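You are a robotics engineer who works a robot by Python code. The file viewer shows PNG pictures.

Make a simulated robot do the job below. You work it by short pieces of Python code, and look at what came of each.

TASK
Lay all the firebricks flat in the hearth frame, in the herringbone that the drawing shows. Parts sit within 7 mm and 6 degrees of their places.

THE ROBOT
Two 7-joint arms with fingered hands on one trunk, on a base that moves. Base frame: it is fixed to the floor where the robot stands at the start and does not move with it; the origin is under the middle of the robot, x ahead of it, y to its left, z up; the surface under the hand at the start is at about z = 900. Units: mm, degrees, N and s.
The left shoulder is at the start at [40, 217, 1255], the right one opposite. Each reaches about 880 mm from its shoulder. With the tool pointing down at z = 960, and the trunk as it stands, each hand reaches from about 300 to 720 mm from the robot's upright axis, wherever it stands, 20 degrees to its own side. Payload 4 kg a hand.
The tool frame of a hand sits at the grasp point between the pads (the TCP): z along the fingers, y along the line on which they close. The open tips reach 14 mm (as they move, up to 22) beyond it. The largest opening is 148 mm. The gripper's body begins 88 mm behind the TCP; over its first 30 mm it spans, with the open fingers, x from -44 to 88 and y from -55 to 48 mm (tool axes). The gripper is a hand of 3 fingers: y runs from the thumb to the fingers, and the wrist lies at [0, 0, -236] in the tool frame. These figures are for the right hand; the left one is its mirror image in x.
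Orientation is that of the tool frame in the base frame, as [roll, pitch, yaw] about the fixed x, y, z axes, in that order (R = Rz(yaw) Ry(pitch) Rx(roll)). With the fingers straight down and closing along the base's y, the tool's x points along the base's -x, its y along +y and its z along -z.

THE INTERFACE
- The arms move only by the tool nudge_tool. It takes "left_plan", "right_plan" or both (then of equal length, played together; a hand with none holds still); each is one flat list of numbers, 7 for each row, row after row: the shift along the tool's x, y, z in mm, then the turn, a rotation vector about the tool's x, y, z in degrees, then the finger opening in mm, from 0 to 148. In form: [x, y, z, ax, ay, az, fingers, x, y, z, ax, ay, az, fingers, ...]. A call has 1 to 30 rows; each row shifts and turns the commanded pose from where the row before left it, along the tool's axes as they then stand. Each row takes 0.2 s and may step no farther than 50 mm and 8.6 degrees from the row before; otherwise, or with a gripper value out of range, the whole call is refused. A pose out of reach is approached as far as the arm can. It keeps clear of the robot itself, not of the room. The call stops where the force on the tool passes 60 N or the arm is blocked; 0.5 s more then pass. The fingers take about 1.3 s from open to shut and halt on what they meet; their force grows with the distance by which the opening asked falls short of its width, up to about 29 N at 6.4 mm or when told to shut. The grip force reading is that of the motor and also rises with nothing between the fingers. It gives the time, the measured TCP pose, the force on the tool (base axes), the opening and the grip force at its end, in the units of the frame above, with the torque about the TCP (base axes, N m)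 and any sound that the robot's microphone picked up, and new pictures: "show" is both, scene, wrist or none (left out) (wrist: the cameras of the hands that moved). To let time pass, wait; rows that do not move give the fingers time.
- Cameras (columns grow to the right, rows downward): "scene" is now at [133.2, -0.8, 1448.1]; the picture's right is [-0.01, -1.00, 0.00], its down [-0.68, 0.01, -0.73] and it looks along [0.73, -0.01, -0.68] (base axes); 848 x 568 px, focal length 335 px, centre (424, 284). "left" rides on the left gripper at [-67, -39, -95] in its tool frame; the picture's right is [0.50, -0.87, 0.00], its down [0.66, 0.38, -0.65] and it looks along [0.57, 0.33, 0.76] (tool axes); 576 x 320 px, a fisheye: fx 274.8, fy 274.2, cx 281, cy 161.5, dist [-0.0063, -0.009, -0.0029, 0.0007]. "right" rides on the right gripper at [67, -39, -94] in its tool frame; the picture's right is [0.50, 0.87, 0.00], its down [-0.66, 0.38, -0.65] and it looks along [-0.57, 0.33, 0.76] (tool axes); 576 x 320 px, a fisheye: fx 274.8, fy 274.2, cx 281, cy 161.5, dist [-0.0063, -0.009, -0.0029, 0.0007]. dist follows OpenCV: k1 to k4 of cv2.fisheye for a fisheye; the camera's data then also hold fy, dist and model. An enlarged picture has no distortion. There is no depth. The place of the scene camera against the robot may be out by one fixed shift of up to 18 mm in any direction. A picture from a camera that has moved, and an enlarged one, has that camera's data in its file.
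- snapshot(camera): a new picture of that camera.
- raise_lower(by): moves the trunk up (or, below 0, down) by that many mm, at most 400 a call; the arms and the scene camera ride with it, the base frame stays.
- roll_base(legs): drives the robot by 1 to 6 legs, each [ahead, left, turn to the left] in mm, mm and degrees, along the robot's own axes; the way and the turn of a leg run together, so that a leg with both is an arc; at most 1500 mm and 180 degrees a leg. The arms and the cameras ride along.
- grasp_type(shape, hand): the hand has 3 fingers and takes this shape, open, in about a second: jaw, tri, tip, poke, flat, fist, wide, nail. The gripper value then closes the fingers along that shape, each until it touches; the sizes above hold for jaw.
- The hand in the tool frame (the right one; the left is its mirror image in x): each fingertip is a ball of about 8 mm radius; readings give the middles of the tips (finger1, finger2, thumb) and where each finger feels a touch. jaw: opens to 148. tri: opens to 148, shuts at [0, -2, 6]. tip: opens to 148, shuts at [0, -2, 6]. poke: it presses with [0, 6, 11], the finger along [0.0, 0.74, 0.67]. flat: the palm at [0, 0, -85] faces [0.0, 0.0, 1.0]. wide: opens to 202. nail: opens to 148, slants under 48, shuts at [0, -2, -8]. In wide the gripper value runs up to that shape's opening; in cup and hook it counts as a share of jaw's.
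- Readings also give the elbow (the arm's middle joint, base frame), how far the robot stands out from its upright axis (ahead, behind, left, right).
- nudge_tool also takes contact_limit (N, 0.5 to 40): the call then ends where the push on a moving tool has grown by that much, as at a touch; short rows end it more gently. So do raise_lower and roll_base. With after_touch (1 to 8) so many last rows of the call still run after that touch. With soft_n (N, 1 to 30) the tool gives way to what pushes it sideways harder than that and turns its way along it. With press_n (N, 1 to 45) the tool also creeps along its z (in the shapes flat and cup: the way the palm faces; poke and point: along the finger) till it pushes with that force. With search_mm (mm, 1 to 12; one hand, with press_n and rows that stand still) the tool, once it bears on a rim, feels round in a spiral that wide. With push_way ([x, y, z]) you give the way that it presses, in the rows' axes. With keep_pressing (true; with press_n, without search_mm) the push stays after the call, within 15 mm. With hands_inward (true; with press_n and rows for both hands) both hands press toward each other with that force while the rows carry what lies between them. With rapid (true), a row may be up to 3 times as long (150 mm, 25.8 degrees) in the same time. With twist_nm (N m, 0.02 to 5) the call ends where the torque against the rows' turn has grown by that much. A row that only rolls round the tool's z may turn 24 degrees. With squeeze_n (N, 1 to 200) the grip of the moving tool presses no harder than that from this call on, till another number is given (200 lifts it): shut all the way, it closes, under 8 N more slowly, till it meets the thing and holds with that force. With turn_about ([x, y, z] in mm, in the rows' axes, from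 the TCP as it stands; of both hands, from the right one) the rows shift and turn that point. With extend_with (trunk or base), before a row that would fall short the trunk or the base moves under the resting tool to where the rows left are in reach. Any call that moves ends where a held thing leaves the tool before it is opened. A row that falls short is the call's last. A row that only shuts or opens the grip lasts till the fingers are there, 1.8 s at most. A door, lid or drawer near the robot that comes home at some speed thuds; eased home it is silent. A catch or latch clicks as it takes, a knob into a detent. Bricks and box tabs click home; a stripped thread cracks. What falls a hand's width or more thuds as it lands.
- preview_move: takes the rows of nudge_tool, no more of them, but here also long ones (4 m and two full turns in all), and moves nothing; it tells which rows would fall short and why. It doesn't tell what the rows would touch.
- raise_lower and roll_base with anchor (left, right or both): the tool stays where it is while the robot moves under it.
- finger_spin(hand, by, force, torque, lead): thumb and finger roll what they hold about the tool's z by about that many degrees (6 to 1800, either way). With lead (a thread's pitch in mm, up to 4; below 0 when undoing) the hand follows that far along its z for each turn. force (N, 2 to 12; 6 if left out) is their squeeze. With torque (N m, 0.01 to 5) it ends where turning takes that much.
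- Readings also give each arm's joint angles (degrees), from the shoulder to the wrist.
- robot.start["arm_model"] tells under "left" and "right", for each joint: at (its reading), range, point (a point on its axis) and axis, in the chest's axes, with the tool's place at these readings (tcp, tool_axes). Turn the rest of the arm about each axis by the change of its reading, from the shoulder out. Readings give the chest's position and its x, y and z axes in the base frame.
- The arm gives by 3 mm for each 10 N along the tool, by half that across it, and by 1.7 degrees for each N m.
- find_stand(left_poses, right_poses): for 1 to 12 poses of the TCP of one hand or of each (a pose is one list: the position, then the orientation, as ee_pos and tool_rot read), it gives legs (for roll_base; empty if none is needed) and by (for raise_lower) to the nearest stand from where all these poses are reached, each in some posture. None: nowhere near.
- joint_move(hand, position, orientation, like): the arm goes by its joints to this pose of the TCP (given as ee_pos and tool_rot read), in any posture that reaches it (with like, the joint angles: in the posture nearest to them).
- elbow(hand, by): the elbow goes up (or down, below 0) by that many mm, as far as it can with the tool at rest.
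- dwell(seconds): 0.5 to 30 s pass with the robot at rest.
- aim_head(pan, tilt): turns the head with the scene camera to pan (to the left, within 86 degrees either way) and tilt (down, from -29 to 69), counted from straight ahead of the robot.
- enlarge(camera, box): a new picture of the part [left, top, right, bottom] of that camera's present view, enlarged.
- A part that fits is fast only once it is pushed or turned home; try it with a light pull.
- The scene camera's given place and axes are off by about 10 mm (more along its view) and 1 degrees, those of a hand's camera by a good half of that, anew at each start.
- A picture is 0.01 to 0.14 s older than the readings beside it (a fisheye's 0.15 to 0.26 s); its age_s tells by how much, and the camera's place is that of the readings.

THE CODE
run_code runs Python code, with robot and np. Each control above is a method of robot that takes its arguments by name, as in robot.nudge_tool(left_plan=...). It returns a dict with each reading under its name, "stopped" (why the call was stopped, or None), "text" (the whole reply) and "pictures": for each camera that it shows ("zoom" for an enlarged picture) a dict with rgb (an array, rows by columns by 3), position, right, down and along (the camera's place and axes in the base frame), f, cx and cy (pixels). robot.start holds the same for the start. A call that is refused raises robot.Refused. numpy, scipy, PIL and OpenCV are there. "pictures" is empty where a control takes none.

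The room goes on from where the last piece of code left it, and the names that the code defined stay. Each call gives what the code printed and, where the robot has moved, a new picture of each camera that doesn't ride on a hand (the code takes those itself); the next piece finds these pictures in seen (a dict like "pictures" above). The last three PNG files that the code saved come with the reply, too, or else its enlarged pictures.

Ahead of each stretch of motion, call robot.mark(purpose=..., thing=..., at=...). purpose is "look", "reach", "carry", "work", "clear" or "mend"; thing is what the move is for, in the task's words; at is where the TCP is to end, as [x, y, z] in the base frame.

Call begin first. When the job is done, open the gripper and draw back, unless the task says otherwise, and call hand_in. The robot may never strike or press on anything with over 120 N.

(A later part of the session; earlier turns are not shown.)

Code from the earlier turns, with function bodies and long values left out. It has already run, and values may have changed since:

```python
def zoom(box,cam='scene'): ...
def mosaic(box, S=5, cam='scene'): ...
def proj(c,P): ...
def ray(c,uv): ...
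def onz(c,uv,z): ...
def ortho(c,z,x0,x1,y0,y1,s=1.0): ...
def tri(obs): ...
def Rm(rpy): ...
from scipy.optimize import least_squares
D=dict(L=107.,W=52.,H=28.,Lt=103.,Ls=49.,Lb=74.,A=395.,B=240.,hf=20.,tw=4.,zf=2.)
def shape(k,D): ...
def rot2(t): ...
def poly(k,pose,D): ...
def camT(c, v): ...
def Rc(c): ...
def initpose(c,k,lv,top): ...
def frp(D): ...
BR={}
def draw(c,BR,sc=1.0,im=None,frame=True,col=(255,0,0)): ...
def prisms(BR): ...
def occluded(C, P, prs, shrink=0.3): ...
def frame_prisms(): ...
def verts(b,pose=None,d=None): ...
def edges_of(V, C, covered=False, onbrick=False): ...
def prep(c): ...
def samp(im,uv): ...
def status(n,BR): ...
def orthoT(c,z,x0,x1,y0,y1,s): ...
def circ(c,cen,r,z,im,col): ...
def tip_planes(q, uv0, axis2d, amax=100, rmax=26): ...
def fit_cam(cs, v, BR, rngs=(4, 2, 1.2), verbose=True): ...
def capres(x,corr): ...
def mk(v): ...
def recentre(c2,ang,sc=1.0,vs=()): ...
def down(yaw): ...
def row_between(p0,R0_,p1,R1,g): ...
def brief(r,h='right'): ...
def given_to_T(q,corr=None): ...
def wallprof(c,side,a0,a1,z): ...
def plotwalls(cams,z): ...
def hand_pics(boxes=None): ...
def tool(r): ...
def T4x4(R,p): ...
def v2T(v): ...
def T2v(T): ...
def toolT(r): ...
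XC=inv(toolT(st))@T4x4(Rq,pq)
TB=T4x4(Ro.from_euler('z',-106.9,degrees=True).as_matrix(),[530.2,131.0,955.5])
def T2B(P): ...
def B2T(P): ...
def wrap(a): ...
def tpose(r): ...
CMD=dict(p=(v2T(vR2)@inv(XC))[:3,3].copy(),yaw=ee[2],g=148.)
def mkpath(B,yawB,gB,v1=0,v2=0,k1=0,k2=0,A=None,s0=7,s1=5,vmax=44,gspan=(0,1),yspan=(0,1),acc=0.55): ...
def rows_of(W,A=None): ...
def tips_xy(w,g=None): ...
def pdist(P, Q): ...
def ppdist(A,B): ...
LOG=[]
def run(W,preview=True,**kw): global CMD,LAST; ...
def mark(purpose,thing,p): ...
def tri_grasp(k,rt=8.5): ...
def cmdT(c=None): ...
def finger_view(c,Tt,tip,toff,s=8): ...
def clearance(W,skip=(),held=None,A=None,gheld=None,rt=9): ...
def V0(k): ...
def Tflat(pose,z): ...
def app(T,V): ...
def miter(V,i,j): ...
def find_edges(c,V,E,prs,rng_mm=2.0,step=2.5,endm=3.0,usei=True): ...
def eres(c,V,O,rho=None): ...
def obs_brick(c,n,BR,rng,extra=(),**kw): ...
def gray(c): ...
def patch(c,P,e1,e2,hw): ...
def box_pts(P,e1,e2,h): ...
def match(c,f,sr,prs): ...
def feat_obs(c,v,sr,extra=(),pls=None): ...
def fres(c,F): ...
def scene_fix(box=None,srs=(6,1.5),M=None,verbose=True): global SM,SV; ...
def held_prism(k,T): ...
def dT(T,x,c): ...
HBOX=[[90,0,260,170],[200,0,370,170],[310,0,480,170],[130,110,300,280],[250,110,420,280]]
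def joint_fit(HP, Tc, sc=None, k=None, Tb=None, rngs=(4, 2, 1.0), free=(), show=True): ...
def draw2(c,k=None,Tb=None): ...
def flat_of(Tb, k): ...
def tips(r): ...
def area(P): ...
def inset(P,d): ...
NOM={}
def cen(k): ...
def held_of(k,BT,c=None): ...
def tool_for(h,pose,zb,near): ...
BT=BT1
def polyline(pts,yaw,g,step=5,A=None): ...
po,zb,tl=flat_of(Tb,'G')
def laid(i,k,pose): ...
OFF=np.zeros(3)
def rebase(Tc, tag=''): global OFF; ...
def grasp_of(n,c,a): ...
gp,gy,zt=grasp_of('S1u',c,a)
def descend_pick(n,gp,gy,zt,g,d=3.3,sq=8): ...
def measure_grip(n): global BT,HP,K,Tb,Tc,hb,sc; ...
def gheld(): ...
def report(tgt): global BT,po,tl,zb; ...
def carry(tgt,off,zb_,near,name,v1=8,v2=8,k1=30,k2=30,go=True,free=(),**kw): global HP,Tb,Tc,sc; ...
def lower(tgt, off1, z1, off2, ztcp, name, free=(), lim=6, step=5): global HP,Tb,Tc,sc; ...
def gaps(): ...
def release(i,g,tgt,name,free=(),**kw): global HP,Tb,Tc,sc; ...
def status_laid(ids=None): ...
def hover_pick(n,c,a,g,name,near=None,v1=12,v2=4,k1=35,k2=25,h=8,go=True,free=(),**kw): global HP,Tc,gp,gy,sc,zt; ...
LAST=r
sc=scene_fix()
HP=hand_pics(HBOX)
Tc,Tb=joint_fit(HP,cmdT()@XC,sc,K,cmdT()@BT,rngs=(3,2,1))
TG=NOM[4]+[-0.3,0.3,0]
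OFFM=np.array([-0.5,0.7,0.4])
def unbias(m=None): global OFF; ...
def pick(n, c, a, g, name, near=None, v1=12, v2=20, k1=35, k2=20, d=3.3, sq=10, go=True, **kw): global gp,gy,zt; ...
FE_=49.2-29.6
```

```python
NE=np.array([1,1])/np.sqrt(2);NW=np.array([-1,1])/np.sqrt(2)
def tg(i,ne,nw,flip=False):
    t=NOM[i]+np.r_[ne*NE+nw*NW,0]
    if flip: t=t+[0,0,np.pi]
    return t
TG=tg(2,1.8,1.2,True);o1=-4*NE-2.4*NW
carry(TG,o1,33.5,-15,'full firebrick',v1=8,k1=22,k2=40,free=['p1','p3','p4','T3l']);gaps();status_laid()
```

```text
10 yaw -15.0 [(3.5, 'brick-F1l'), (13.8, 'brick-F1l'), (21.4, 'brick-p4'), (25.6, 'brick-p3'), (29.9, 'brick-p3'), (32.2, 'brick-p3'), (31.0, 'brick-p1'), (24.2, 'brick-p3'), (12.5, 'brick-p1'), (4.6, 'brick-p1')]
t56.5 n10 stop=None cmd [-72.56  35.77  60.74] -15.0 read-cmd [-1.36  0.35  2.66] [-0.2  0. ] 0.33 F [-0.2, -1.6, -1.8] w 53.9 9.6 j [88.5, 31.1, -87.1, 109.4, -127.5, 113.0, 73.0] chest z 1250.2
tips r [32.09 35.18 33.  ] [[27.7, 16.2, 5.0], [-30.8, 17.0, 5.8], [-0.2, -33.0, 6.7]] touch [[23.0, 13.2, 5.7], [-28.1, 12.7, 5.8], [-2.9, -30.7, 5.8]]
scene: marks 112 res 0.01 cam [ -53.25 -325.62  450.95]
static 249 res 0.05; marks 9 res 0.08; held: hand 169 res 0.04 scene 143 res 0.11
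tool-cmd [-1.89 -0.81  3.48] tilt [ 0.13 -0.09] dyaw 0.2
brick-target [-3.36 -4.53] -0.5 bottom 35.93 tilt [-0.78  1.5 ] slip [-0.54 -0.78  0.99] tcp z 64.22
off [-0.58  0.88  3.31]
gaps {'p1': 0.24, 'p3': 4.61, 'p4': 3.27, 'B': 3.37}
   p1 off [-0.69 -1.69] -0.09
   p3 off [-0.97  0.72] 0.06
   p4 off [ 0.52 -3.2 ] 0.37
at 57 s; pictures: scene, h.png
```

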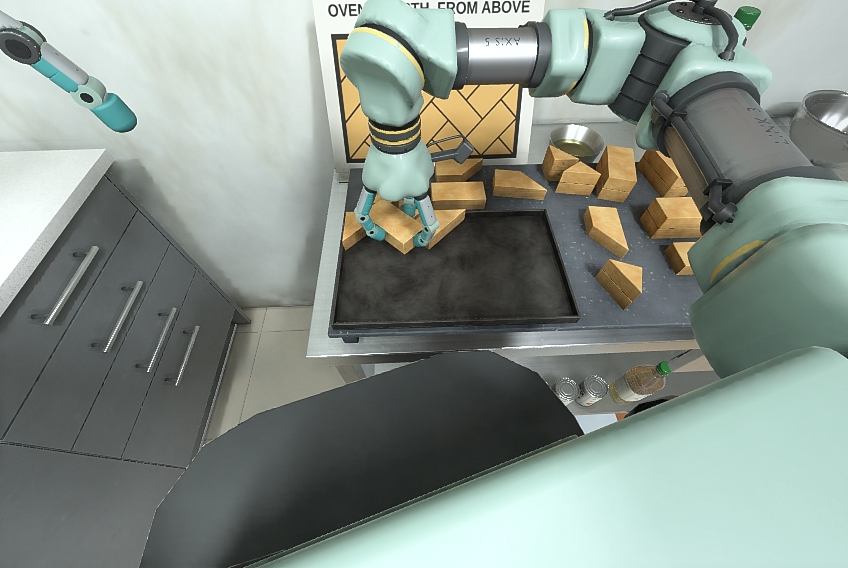

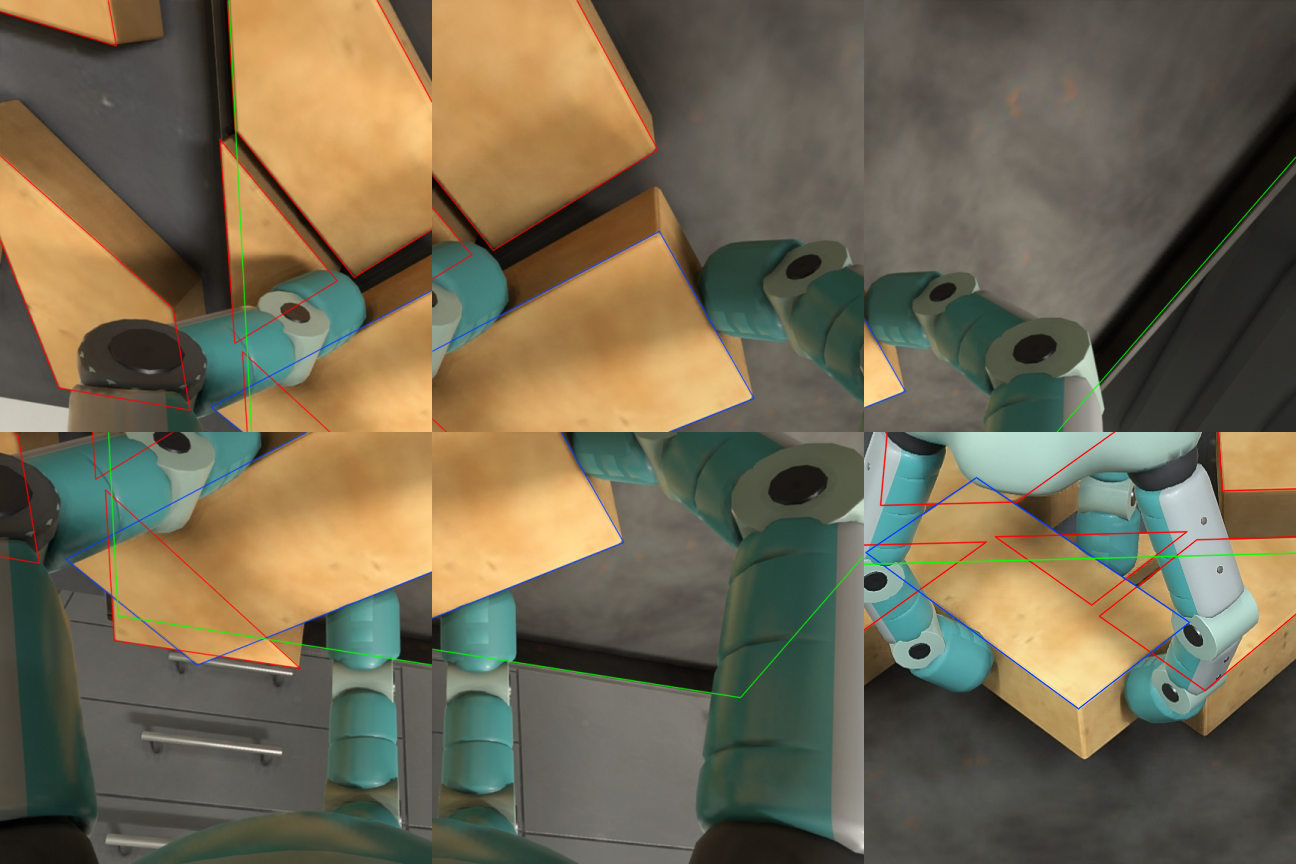

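```python
def lower(tgt,wps,name,free=(),lim=7,step=5):
    # wps: list of (offset of the brick from tgt, tcp height)
    global Tc,Tb,sc,HP
    dy=wrap(np.degrees(tgt[2]-po[2]));y=CMD['yaw']+dy
    c=cen(K);cb=po[:2]+rot2(po[2])@c;ct=tgt[:2]+rot2(tgt[2])@c
    xy=ct+rot2(np.radians(dy))@(CMD['p'][:2]-cb)
    W=polyline([np.r_[xy+np.array(o),z] for o,z in wps],y,0,step);p_read=tpose(LAST)[0]
    mark('carry',name,W[-1]['p']);r=run(W,contact_limit=lim);tips(r)
    if r['stopped'] is not None: CMD['p']=CMD['p']+(tpose(r)[0]-p_read);CMD['yaw']=y
    sc=scene_fix();HP=hand_pics(HBOX)
    Tc,Tb=joint_fit(HP,cmdT()@XC,sc,K,cmdT()@BT,rngs=(3,2,1),free=free);report(tgt);rebase(Tc,'place')
    gaps();status_laid([int(n[1:]) for n in free if n[0]=='p'] or [0])
_run=run
def run(W,preview=True,**kw):
    global CMD,LAST
    for i in range(0,len(W),30):
        Wp=W[i:i+30];rows=rows_of(Wp)
        if preview:
            t=robot.preview_move(right_plan=rows)['text']
            if not t.startswith('every row'): print('PREVIEW',t);raise RuntimeError('out of reach')
        r=robot.nudge_tool(right_plan=rows,**kw);LAST=r
        if r['stopped'] is None: CMD=dict(p=Wp[-1]['p'].copy(),yaw=Wp[-1]['yaw'],g=Wp[-1]['g'])
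        pp,ee=tpose(r);LOG.append((dict(CMD),r));F=TB[:3,:3].T@np.array(r['right_force'])
        print(f"t{r['time_s']} n{len(Wp)} stop={r['stopped']} cmd",CMD['p'],round(CMD['yaw'],1),'read-cmd',pp-CMD['p'],'F',F.round(1),'w',r['right_gripper_width'],r['right_gripper_force'],'j',r['right_joint angles'],[(k,v) for k,v in r.items() if 'sound' in k or 'heard' in k])
        if r['stopped'] is not None: return r
    return r
o1=-3.6*NE-2.8*NW
lower(TG,[(o1,54.5),(o1*0.6,48.3),(0.5*NE+0.2*NW,48.0)],'full firebrick',free=['p1','p3','p4'])
```

```text
t58.4 n6 stop=None cmd [-70.74  40.13  48.  ] -14.5 read-cmd [ 2.26  1.5  -1.3 ] F [-1.2 -0.8 -2.7] w 52.4 10.1 j [86.9, 31.7, -88.0, 108.4, -128.3, 111.3, 71.8] []
tips r [32.09 35.18 33.  ] [[27.7, 16.2, 5.0], [-30.8, 17.0, 5.8], [-0.2, -33.0, 6.7]] touch [[23.1, 12.6, 6.4], [-28.1, 14.1, 5.3], [-2.7, -29.5, 6.3]]
scene: marks 110 res 0.011 cam [ -53.45 -326.11  450.97]
static 214 res 0.05; marks 9 res 0.03; held: hand 150 res 0.03 scene 146 res 0.14
tool-cmd [ 0.81  0.17 -0.24] tilt [ 0.23 -0.28] dyaw 0.22
brick-target [0.84 0.  ] 0.25 bottom 19.18 tilt [-0.53  1.73] slip [-0.04  0.63  0.21] tcp z 47.76
off [0.23 1.05 3.07]
gaps {'p1': 0.09, 'p3': 0.1, 'p4': 0.12, 'B': -0.94}
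   p1 off [-0.71 -1.64] -0.1
   p3 off [0.46 0.99] -0.02
   p4 off [ 2.35 -0.67] 0.04
at 59 s; pictures: scene, h.png
```

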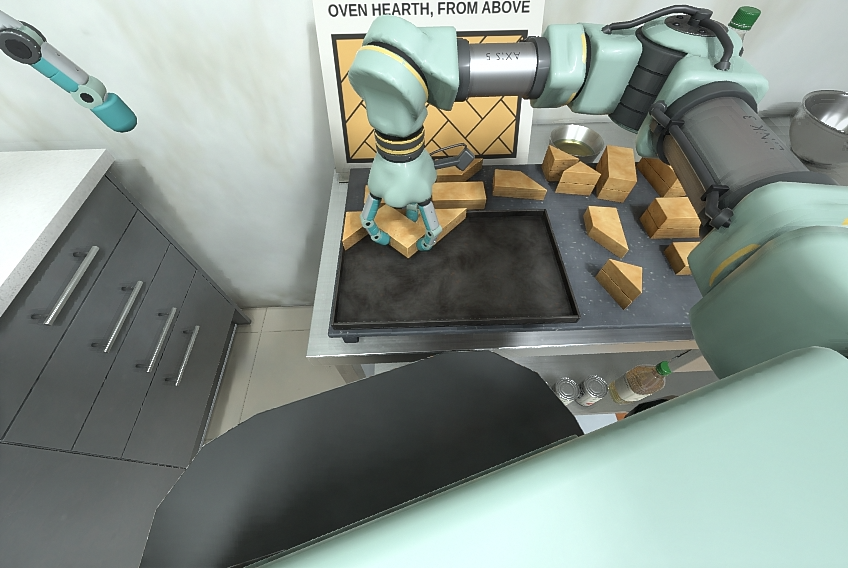

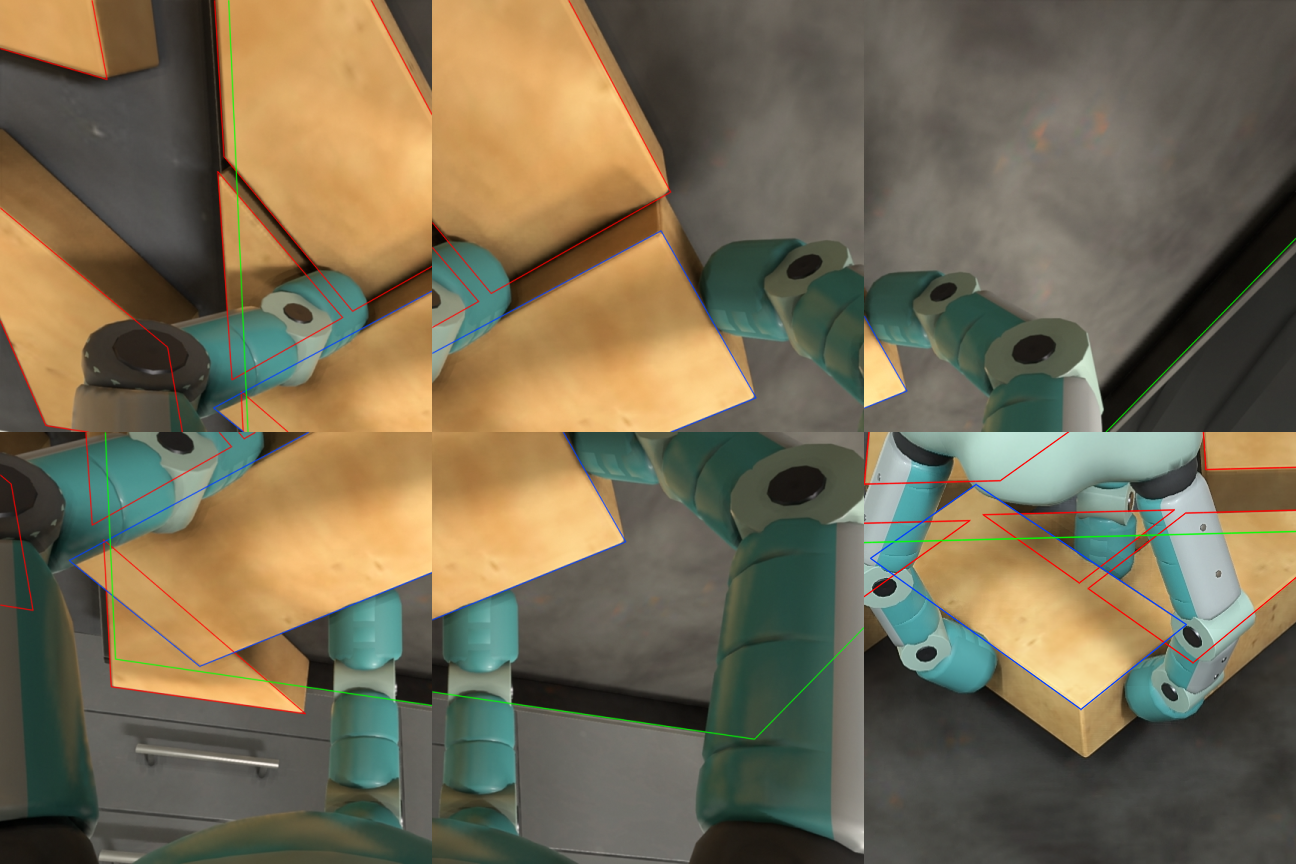

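```python
TG=NOM[2]+[0.3,0.4,np.pi]
lower(TG,[([0,-0.4],47.3)],'full firebrick',free=['p3','p4'])
```

```text
t59.5 n1 stop=None cmd [-70.97  38.1   47.3 ] -14.8 read-cmd [ 1.8   0.61 -1.9 ] F [-0.3 -0.8 -3. ] w 52.4 10.4 j [86.6, 31.8, -87.8, 109.3, -128.8, 111.2, 72.9] []
tips r [32.09 34.74 33.  ] [[27.7, 16.2, 5.0], [-30.3, 17.0, 5.8], [-0.2, -33.0, 6.7]] touch [[22.3, 12.5, 5.7], [-28.2, 13.6, 6.2], [-2.6, -28.0, 6.0]]
scene: marks 110 res 0.011 cam [ -53.01 -325.55  450.92]
static 251 res 0.06; marks 9 res 0.07; held: hand 148 res 0.03 scene 138 res 0.11
tool-cmd [ 1.45  0.64 -0.61] tilt [-0.01  0.19] dyaw -0.1
brick-target [1.62 0.73] -0.05 bottom 18.25 tilt [-0.21  1.38] slip [ 0.08 -0.3   0.06] tcp z 46.69
off [1.68 1.68 2.46]
gaps {'p1': 1.35, 'p3': 0.16, 'p4': 0.76, 'B': -0.04}
   p3 off [0.83 0.59] 0.23
   p4 off [ 2.52 -0.51] 0.09
at 59 s; pictures: scene, h.png
```

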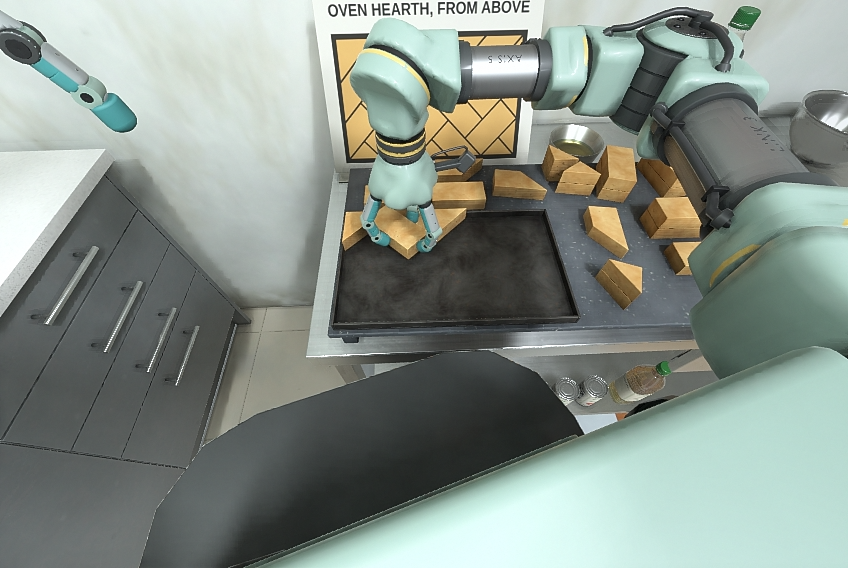

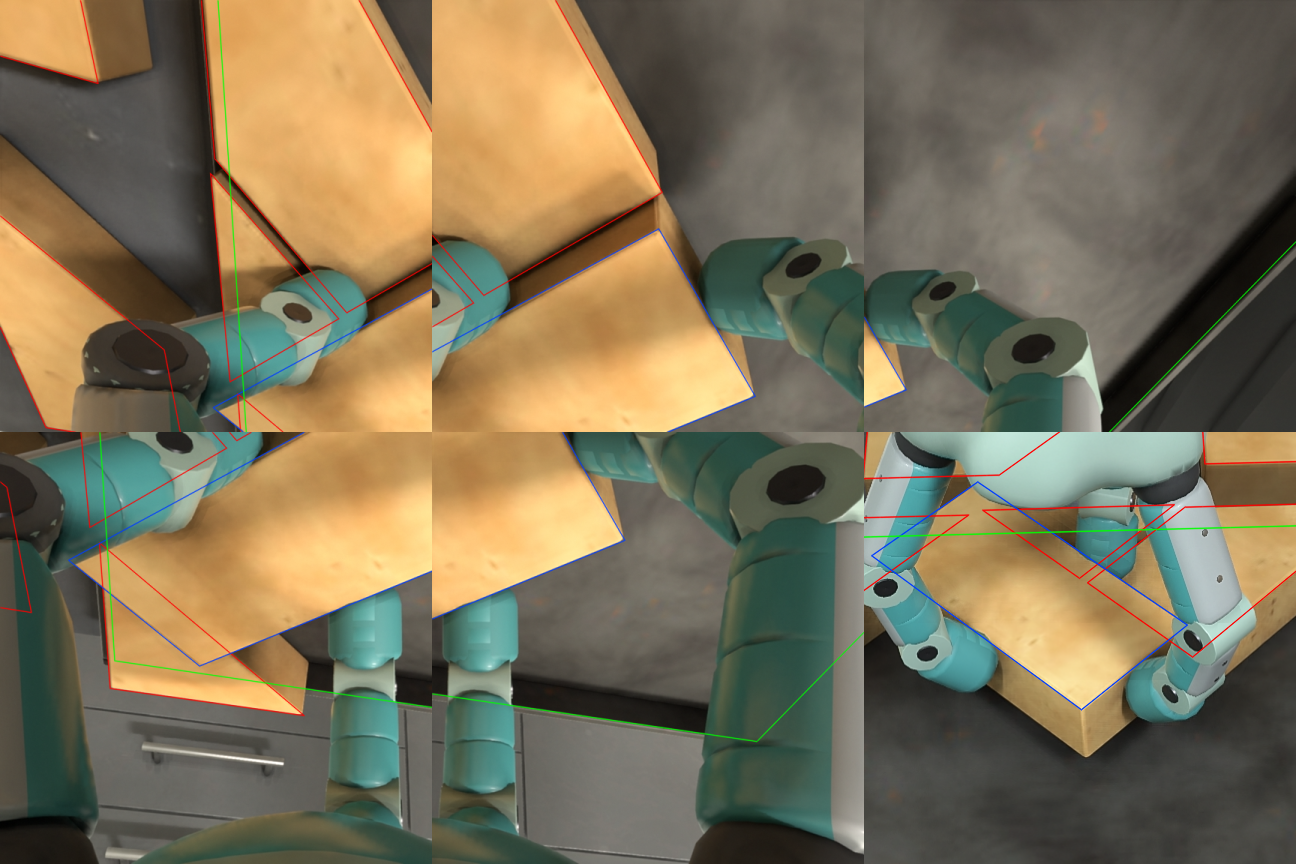

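```python
release(2,66,TG,'full firebrick',free=['p1','p3','p4'])
```

```text
t60.6 n1 stop=None cmd [-69.52  38.74  46.69] -14.8 read-cmd [ 0.07 -0.11 -1.49] F [-0.2 -0.9 -0.6] w 65.2 0.1 j [86.6, 31.8, -87.9, 109.2, -128.8, 111.2, 72.8] []
tips r [40.5  39.83 41.2 ] [[35.6, 19.3, 5.9], [-34.5, 19.9, 5.5], [-0.2, -41.2, 5.7]] touch None
scene: marks 108 res 0.011 cam [ -53.18 -325.89  450.97]
static 302 res 0.04; marks 9 res 0.08; held: hand 173 res 0.03 scene 183 res 0.07
tool-cmd [-0.34 -0.55 -0.24] tilt [0.08 0.03] dyaw 0.09
fell 14.2 shift [-0.53 -1.47] -0.34 z 4.0 tilt [-0.37  0.14]
off [1.34 1.14 2.22]
   p1 off [-0.7  -1.69] -0.1
   p3 off [0.86 0.68] 0.03
   p4 off [ 2.56 -0.63] 0.23
   p2 off [ 1.39 -0.34] -0.38
at 61 s; pictures: scene, h.png
```

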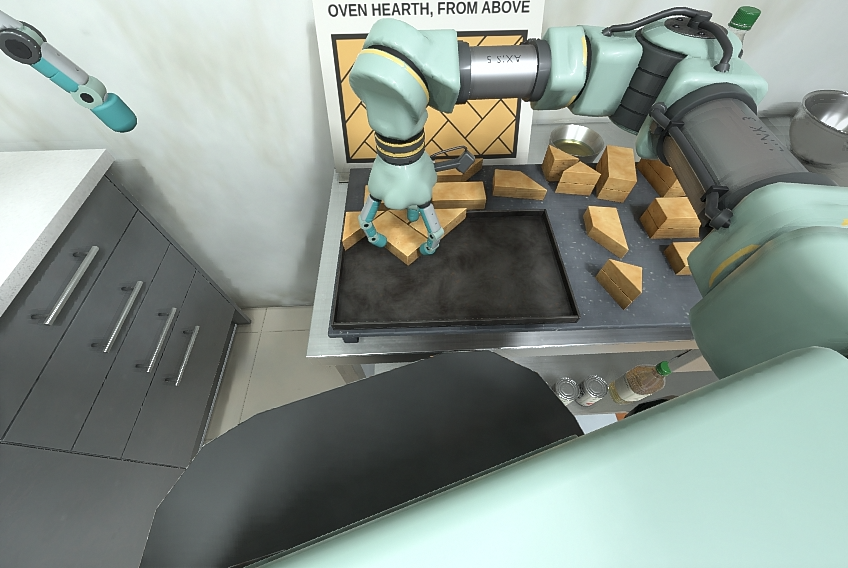

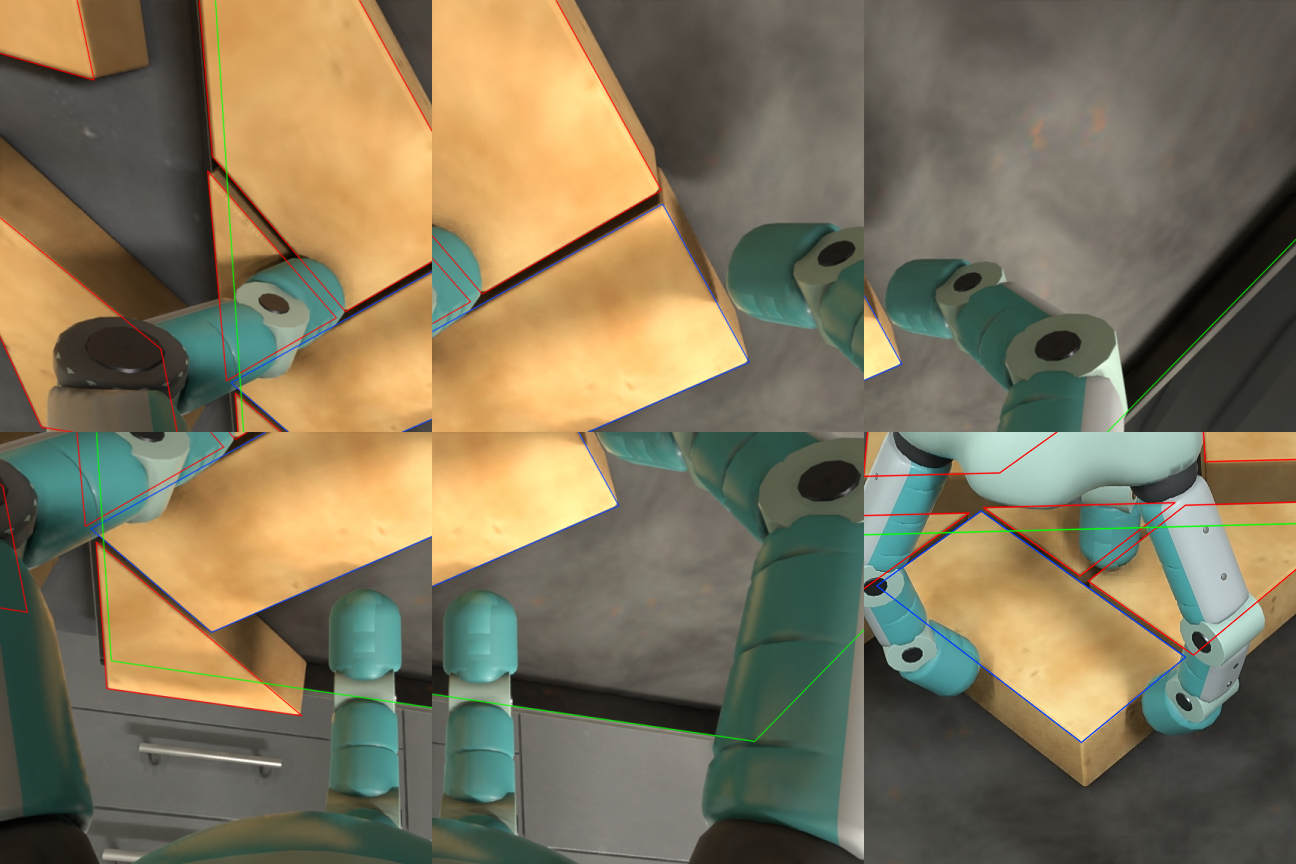

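```python
def refit(names,c=None,rngs=(2.5,1.5,1),extra=()):
    c=c or sc
    for n in names:
        p0=BR[n]['pose'].copy();k=BR[n]['k']
        for rng in rngs:
            o=obs_brick(c,n,BR,rng,extra,step=1.5);q0=BR[n]['pose'].copy()
            s=least_squares(lambda x:np.r_[eres(c,verts(BR[n],q0+x),o),x*[.1,.1,4]],np.zeros(3),loss='cauchy',f_scale=0.2,x_scale=[1,1,.02]);BR[n]['pose']=q0+s.x
        p1=BR[n]['pose'];cc=cen(k);print(n,len(o),'res',np.median(np.abs(s.fun)).round(2),'moved',p1[:2]+rot2(p1[2])@cc-p0[:2]-rot2(p0[2])@cc,round(np.degrees(p1[2]-p0[2]),2))
refit(['F1l','T3l','T2','S1l'])
OFFM=np.array([0.4,0.2,0.3])
c,a,rr=tri_grasp('S',5.5)
pick('S1l',c,a,39,'small triangular firebrick',k1=35,k2=14,v2=26,go=False)
```

```text
F1l 189 res 0.04 moved [-0.2  -0.51] 0.12
T3l 241 res 0.09 moved [-0.02  0.04] -0.0
T2 142 res 0.11 moved [0.05 0.1 ] 0.16
S1l 0 res 0.0 moved [ 0. -0.] 0.0
13 yaw -67.3 [(3.4, 'tip-p4'), (14.0, 'tip-p3'), (24.2, 'tip-p3'), (28.9, 'tip-p2'), (30.3, 'tip-p1'), (29.2, 'tip-p3'), (28.5, 'tip-p3'), (28.1, 'tip-T1'), (23.4, 'tip-S1l'), (19.3, 'tip-S1l'), (8.9, 'tip-S1l'), (4.1, 'tip-S1l'), (2.2, 'tip-T1')] at grip: others [(2.2, 'tip-T1')] own [12.9 12.9 13.2]
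at 61 s; pictures: none, as the robot has not moved
```

```python
pick('S1l',c,a,39,'small triangular firebrick',k1=35,k2=14,v2=26,sq=7,d=3.0)
```

```text
13 yaw -67.3 [(3.4, 'tip-p4'), (14.0, 'tip-p3'), (24.2, 'tip-p3'), (29.0, 'tip-p2'), (30.4, 'tip-p1'), (29.4, 'tip-p3'), (28.7, 'tip-p3'), (28.3, 'tip-T1'), (23.6, 'tip-S1l'), (19.6, 'tip-S1l'), (9.1, 'tip-S1l'), (4.1, 'tip-S1l'), (2.3, 'tip-T1')] at grip: others [(2.3, 'tip-T1')] own [12.9 12.9 13.2]
t64.4 n13 stop=None cmd [-123.03  219.73   28.19] -67.3 read-cmd [-0.29  3.09 -0.39] F [ 0.1 -0.1  0. ] w 39.2 0.2 j [85.9, 11.3, -86.0, 47.2, -130.3, 108.9, 84.8] []
t65.6 n1 stop=None cmd [-123.03  219.73   28.19] -67.3 read-cmd [-0.13  3.24 -0.49] F [-0.7  0.4 -0.1] w 26.1 7.4 j [85.9, 11.4, -86.0, 47.3, -130.3, 108.9, 84.8] []
tips r [21.62 20.64 20.5 ] [[18.9, 10.5, 5.2], [-18.0, 10.1, 5.9], [0.2, -20.5, 5.4]] touch [[13.8, 6.9, 4.6], [-12.3, 5.8, 5.4], [0.5, -14.4, 6.3]]
scene: marks 96 res 0.009 cam [ -53.99 -325.33  450.87]
static 131 res 0.07; marks 2 res 0.22; held: hand 159 res 0.07 scene 68 res 0.05
tool-cmd [0.41 0.2  1.36] tilt [0.23 0.12] dyaw 0.31
brick moved [-0.35 -0.75] 0.19 z -0.38 tilt [-0.04 -0.07] depth 1.25
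off [0.81 0.4  1.66]
at 66 s; pictures: scene, h.png
```

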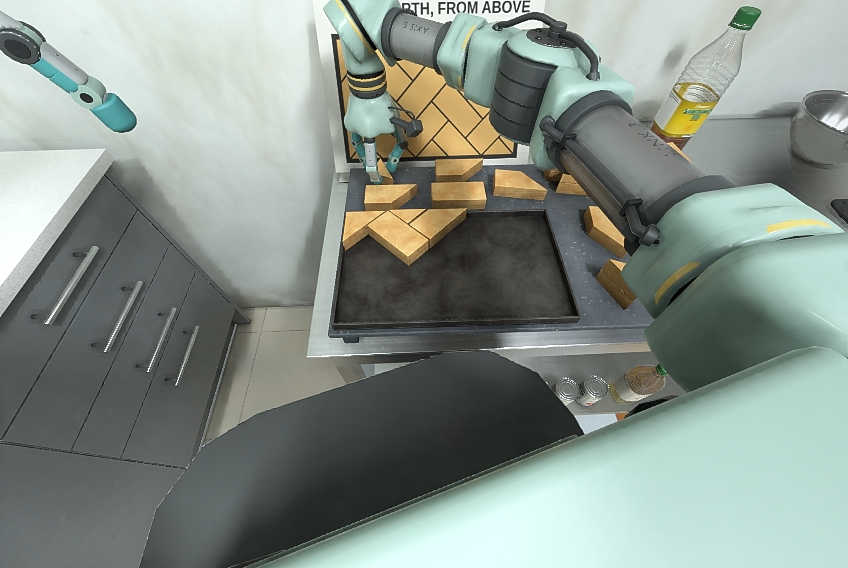

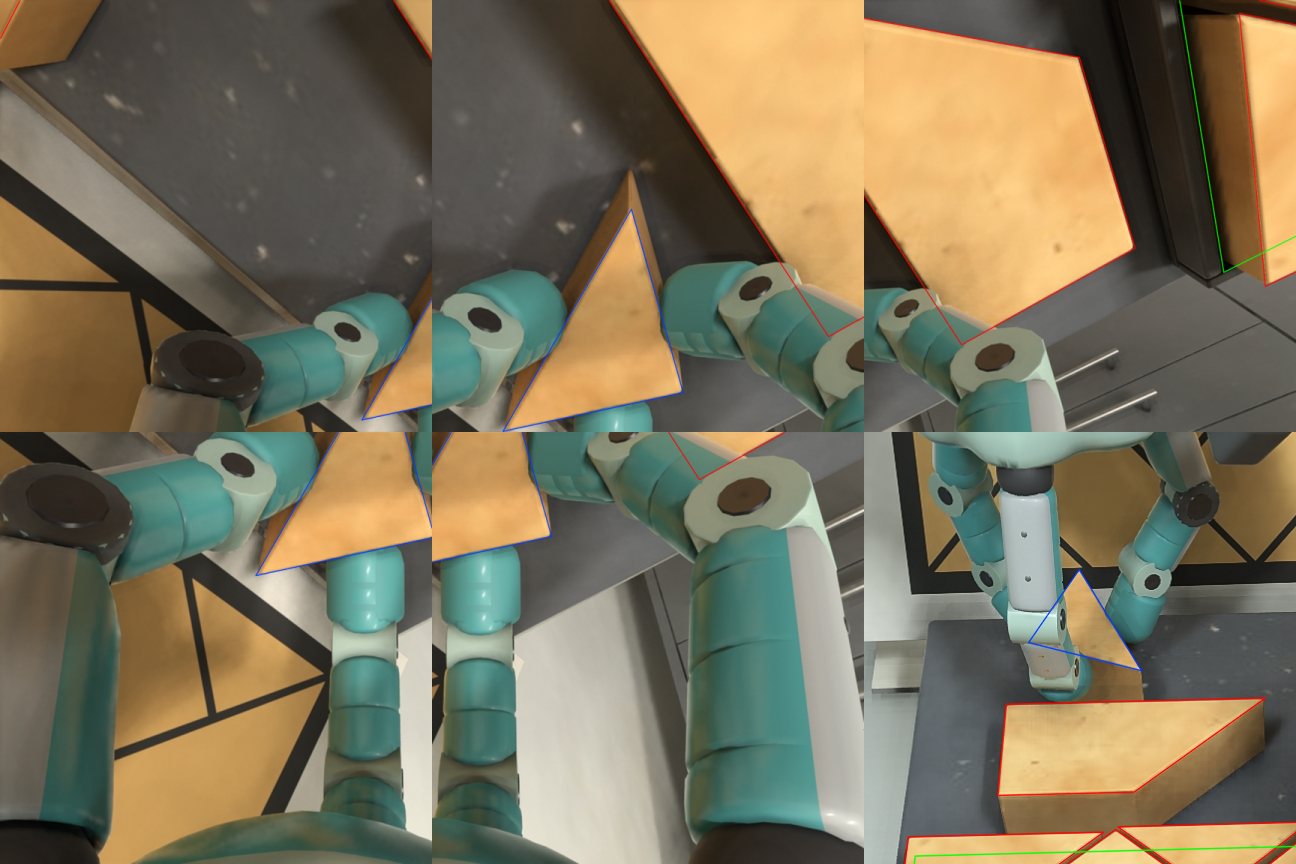

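```python
TG=NOM[6]+[0,0.2,0]
carry(TG,[0,-2.5],23,0,'small triangular firebrick',v1=22,v2=8,k1=35,k2=42,free=['p4'],go=False)
carry(TG,[0,-2.5],23,0,'small triangular firebrick',v1=22,v2=8,k1=35,k2=42,free=['p4']);gaps()
```

```text
14 yaw 0.1 [(10.5, 'tip-T1'), (16.6, 'brick-T1'), (14.0, 'brick-T1'), (16.6, 'brick-T1'), (22.8, 'brick-T1'), (26.5, 'brick-F1l'), (28.8, 'brick-F1l'), (30.2, 'brick-F1l'), (27.3, 'brick-p4'), (24.7, 'brick-p4'), (20.3, 'brick-p4'), (12.7, 'brick-p4'), (2.5, 'brick-p4'), (2.1, 'brick-p4')]
14 yaw 0.1 [(10.5, 'tip-T1'), (16.6, 'brick-T1'), (14.0, 'brick-T1'), (16.6, 'brick-T1'), (22.8, 'brick-T1'), (26.5, 'brick-F1l'), (28.8, 'brick-F1l'), (30.2, 'brick-F1l'), (27.3, 'brick-p4'), (24.7, 'brick-p4'), (20.3, 'brick-p4'), (12.7, 'brick-p4'), (2.5, 'brick-p4'), (2.1, 'brick-p4')]
t69.7 n14 stop=None cmd [70.11 89.87 52.94] 0.1 read-cmd [0.09 3.73 0.06] F [ 1.2 -0.5 -0.5] w 26.1 7.0 j [90.2, 51.7, -91.4, 108.8, -124.5, 107.7, 39.4] []
tips r [21.62 18.92 20.5 ] [[18.9, 10.5, 5.2], [-16.8, 8.7, 5.6], [0.2, -20.5, 5.4]] touch [[14.0, 7.2, 6.0], [-12.3, 5.6, 5.8], [-0.7, -13.9, 5.7]]
scene: marks 128 res 0.009 cam [ -52.07 -325.91  451.76]
static 445 res 0.10; marks 27 res 0.09; held: hand 143 res 0.08 scene 86 res 0.13
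tool-cmd [0.6  0.36 0.84] tilt [-0.05 -0.35] dyaw 0.14
brick-target [ 0.68 -1.81] -0.78 bottom 24.46 tilt [-1.02 -0.09] slip [ 0.11 -0.43 -0.63] tcp z 53.79
off [1.41 0.76 2.51]
gaps {'p4': 2.15, 'B': 1.86}
at 70 s; pictures: scene, h.png
```

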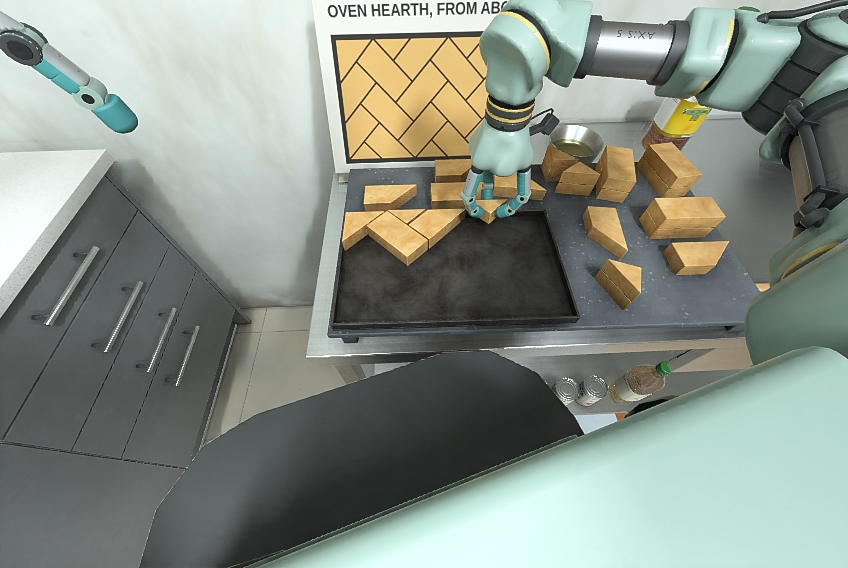

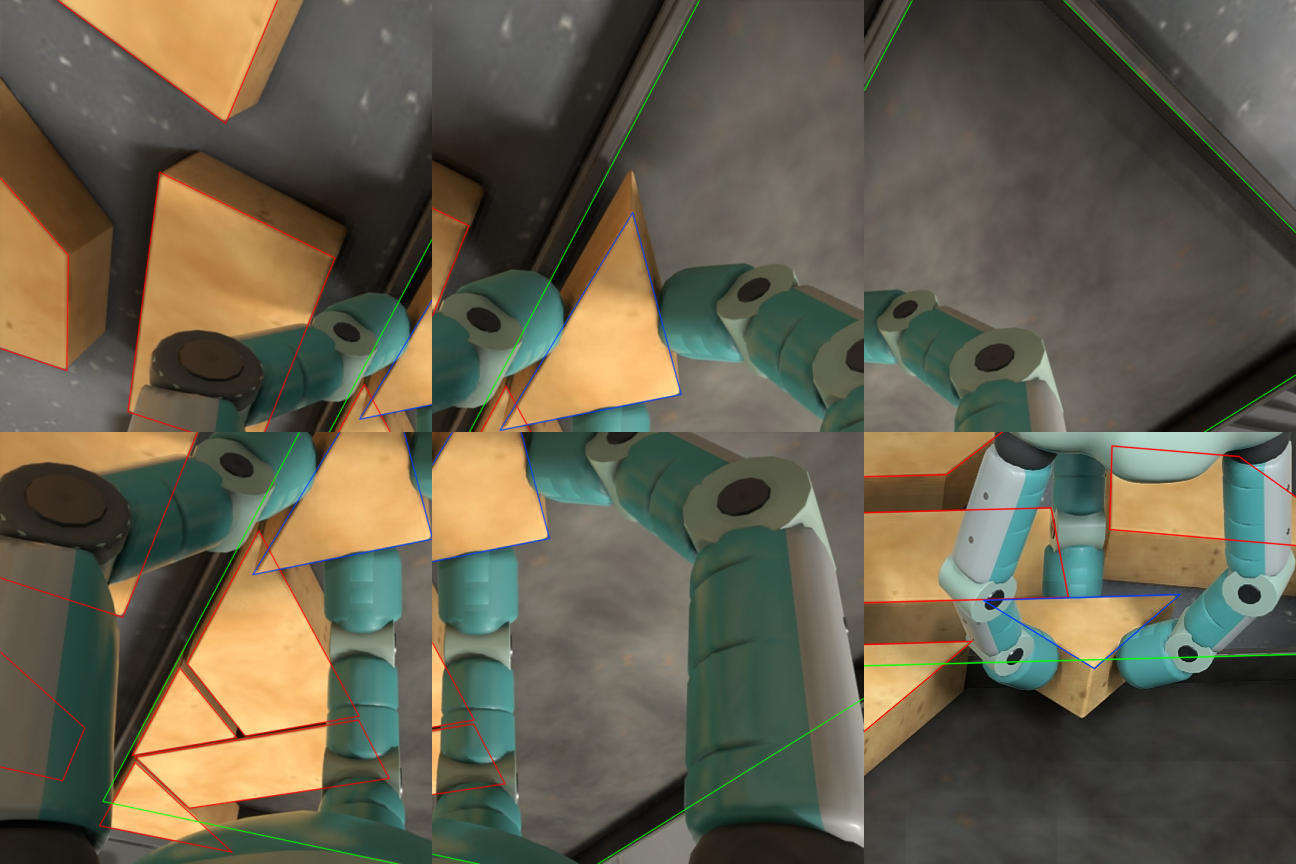

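```python
TG=NOM[6]+[0.5,0.2,0]
lower(TG,[([0.2,-1.3],45),([0,0.0],35.2)],'small triangular firebrick',free=['p4'],lim=4)
if zb<12 and LAST['stopped'] is None: release(6,35,TG,'small triangular firebrick',free=['p4'])
```

```text
t71.1 n4 stop=None cmd [70.56 92.03 35.2 ] 0.9 read-cmd [-0.36  3.65 -2.2 ] F [-0.4 -0.4 -0.3] w 25.5 6.7 j [87.9, 51.5, -91.9, 108.1, -125.5, 105.3, 39.4] []
tips r [21.62 18.92 20.5 ] [[18.9, 10.5, 5.2], [-16.8, 8.7, 5.6], [0.2, -20.5, 5.4]] touch [[14.5, 6.8, 5.5], [-13.1, 5.6, 6.1], [0.2, -13.8, 6.2]]
scene: marks 125 res 0.011 cam [ -52.13 -325.85  451.76]
static 413 res 0.10; marks 22 res 0.07; held: hand 112 res 0.05 scene 86 res 0.05
tool-cmd [-0.52  0.39 -0.08] tilt [-0.12 -0.16] dyaw 0.13
brick-target [-0.68  0.32] -0.25 bottom 5.42 tilt [-0.49 -0.63] slip [-0.14  0.12  0.38] tcp z 35.12
off [0.88 1.15 2.43]
gaps {'p4': 1.58, 'B': 0.04}
   p4 off [ 2.37 -0.69] 0.41
t72.2 n1 stop=None cmd [70.03 92.41 35.12] 0.9 read-cmd [-0.13  3.18 -1.92] F [-0.5  0.5  0.1] w 34.4 0.1 j [87.9, 51.5, -91.8, 108.2, -125.6, 105.3, 39.4] []
tips r [25.43 25.32 25.6 ] [[21.8, 13.1, 6.2], [-22.4, 11.8, 6.2], [-0.4, -25.6, 5.5]] touch None
scene: marks 125 res 0.011 cam [ -52.17 -325.97  451.79]
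static 406 res 0.11; marks 22 res 0.08; held: hand 149 res 0.09 scene 115 res 0.08
tool-cmd [-0.26  0.11 -0.71] tilt [-0.13 -0.15] dyaw 0.18
fell 1.3 shift [-0.03  0.3 ] -0.09 z 4.08 tilt [-0.43 -1.12]
off [0.63 1.25 1.71]
   p4 off [ 2.36 -0.69] 0.44
   p6 off [-0.21  0.82] -0.34
at 72 s; pictures: scene, h.png
```

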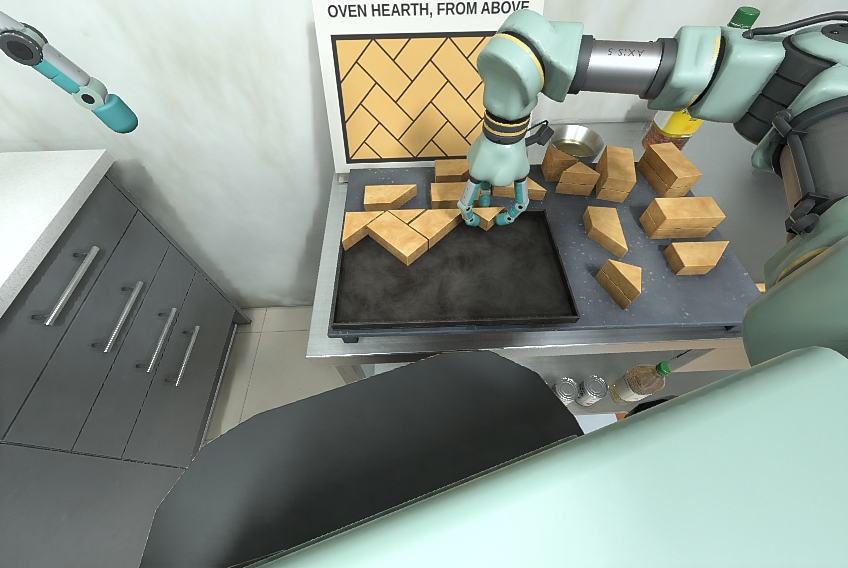

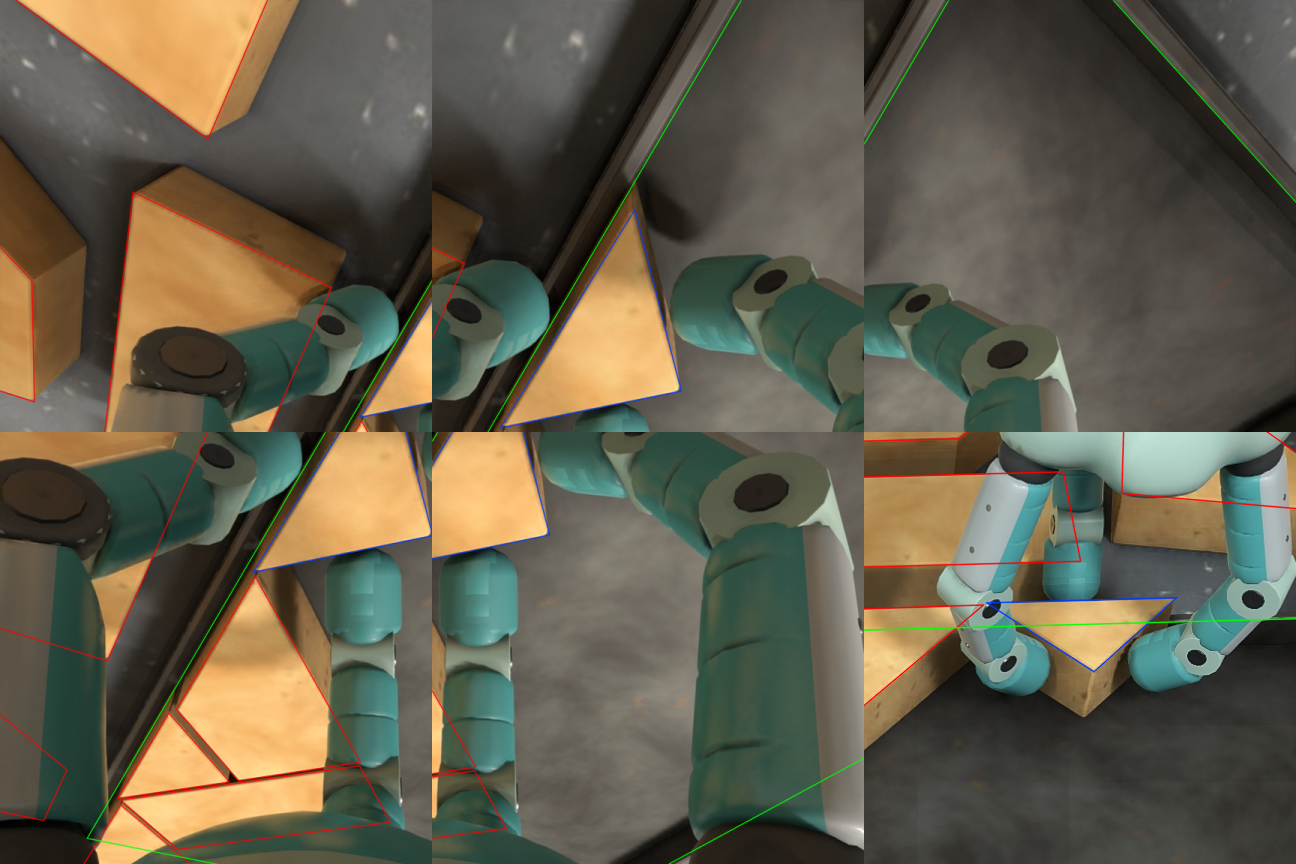

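```python
OFFM=np.array([0.6,1.0,1.6])
pick('T3l',[23.5,24.2],60,70,'cut firebrick',k1=30,k2=14,v1=18,v2=26,sq=10,d=3.0,go=False)
```

```text
11 yaw -39.5 [(1.2, 'tip-p6'), (7.3, 'tip-p6'), (17.3, 'tip-p6'), (24.1, 'tip-p6'), (26.5, 'tip-p6'), (28.1, 'tip-F1l'), (24.5, 'tip-F1l'), (19.4, 'tip-T3l'), (8.7, 'tip-T3l'), (4.2, 'tip-T3l'), (4.0, 'tip-T3l')] at grip: others [(5.9, 'tip-F1l')] own [13.  19.5 13. ]
at 72 s; pictures: none, as the robot has not moved
```

```python
pick('T3l',[23.5,24.2],60,70,'cut firebrick',k1=30,k2=14,v1=18,v2=26,sq=10,d=3.0)
```

```text
11 yaw -39.5 [(1.2, 'tip-p6'), (7.3, 'tip-p6'), (17.3, 'tip-p6'), (24.1, 'tip-p6'), (26.5, 'tip-p6'), (28.1, 'tip-F1l'), (24.5, 'tip-F1l'), (19.4, 'tip-T3l'), (8.7, 'tip-T3l'), (4.2, 'tip-T3l'), (4.0, 'tip-T3l')] at grip: others [(5.9, 'tip-F1l')] own [13.  19.5 13. ]
t74.8 n11 stop=None cmd [121.47 185.67  28.19] -39.5 read-cmd [ 0.63  3.02 -1.39] F [ 0.2  0.2 -0.1] w 69.7 0.0 j [85.4, 50.0, -88.3, 84.5, -126.6, 106.6, 56.9] []
t76.3 n1 stop=None cmd [121.47 185.67  28.19] -39.5 read-cmd [ 1.43  2.11 -1.19] F [-0.1 -0.6 -0.2] w 52.0 10.2 j [85.3, 50.0, -88.3, 84.5, -126.6, 106.5, 57.0] []
tips r [35.39 28.32 33.5 ] [[30.7, 17.6, 5.1], [-25.0, 13.3, 6.1], [-0.5, -33.5, 6.0]] touch [[26.5, 12.7, 5.2], [-20.0, 12.4, 4.3], [2.7, -28.7, 5.7]]
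scene: marks 128 res 0.01 cam [ -52.17 -325.5   451.71]
static 278 res 0.06; marks 3 res 0.12; held: hand 245 res 0.04 scene 186 res 0.09
tool-cmd [-0.08 -0.3  -0.19] tilt [0.11 0.01] dyaw 0.21
brick moved [-0.06 -0.88] 0.02 z -0.18 tilt [ 0.   -0.21] depth 3.0
off [0.52 0.7  1.41]
at 76 s; pictures: scene, h.png
```

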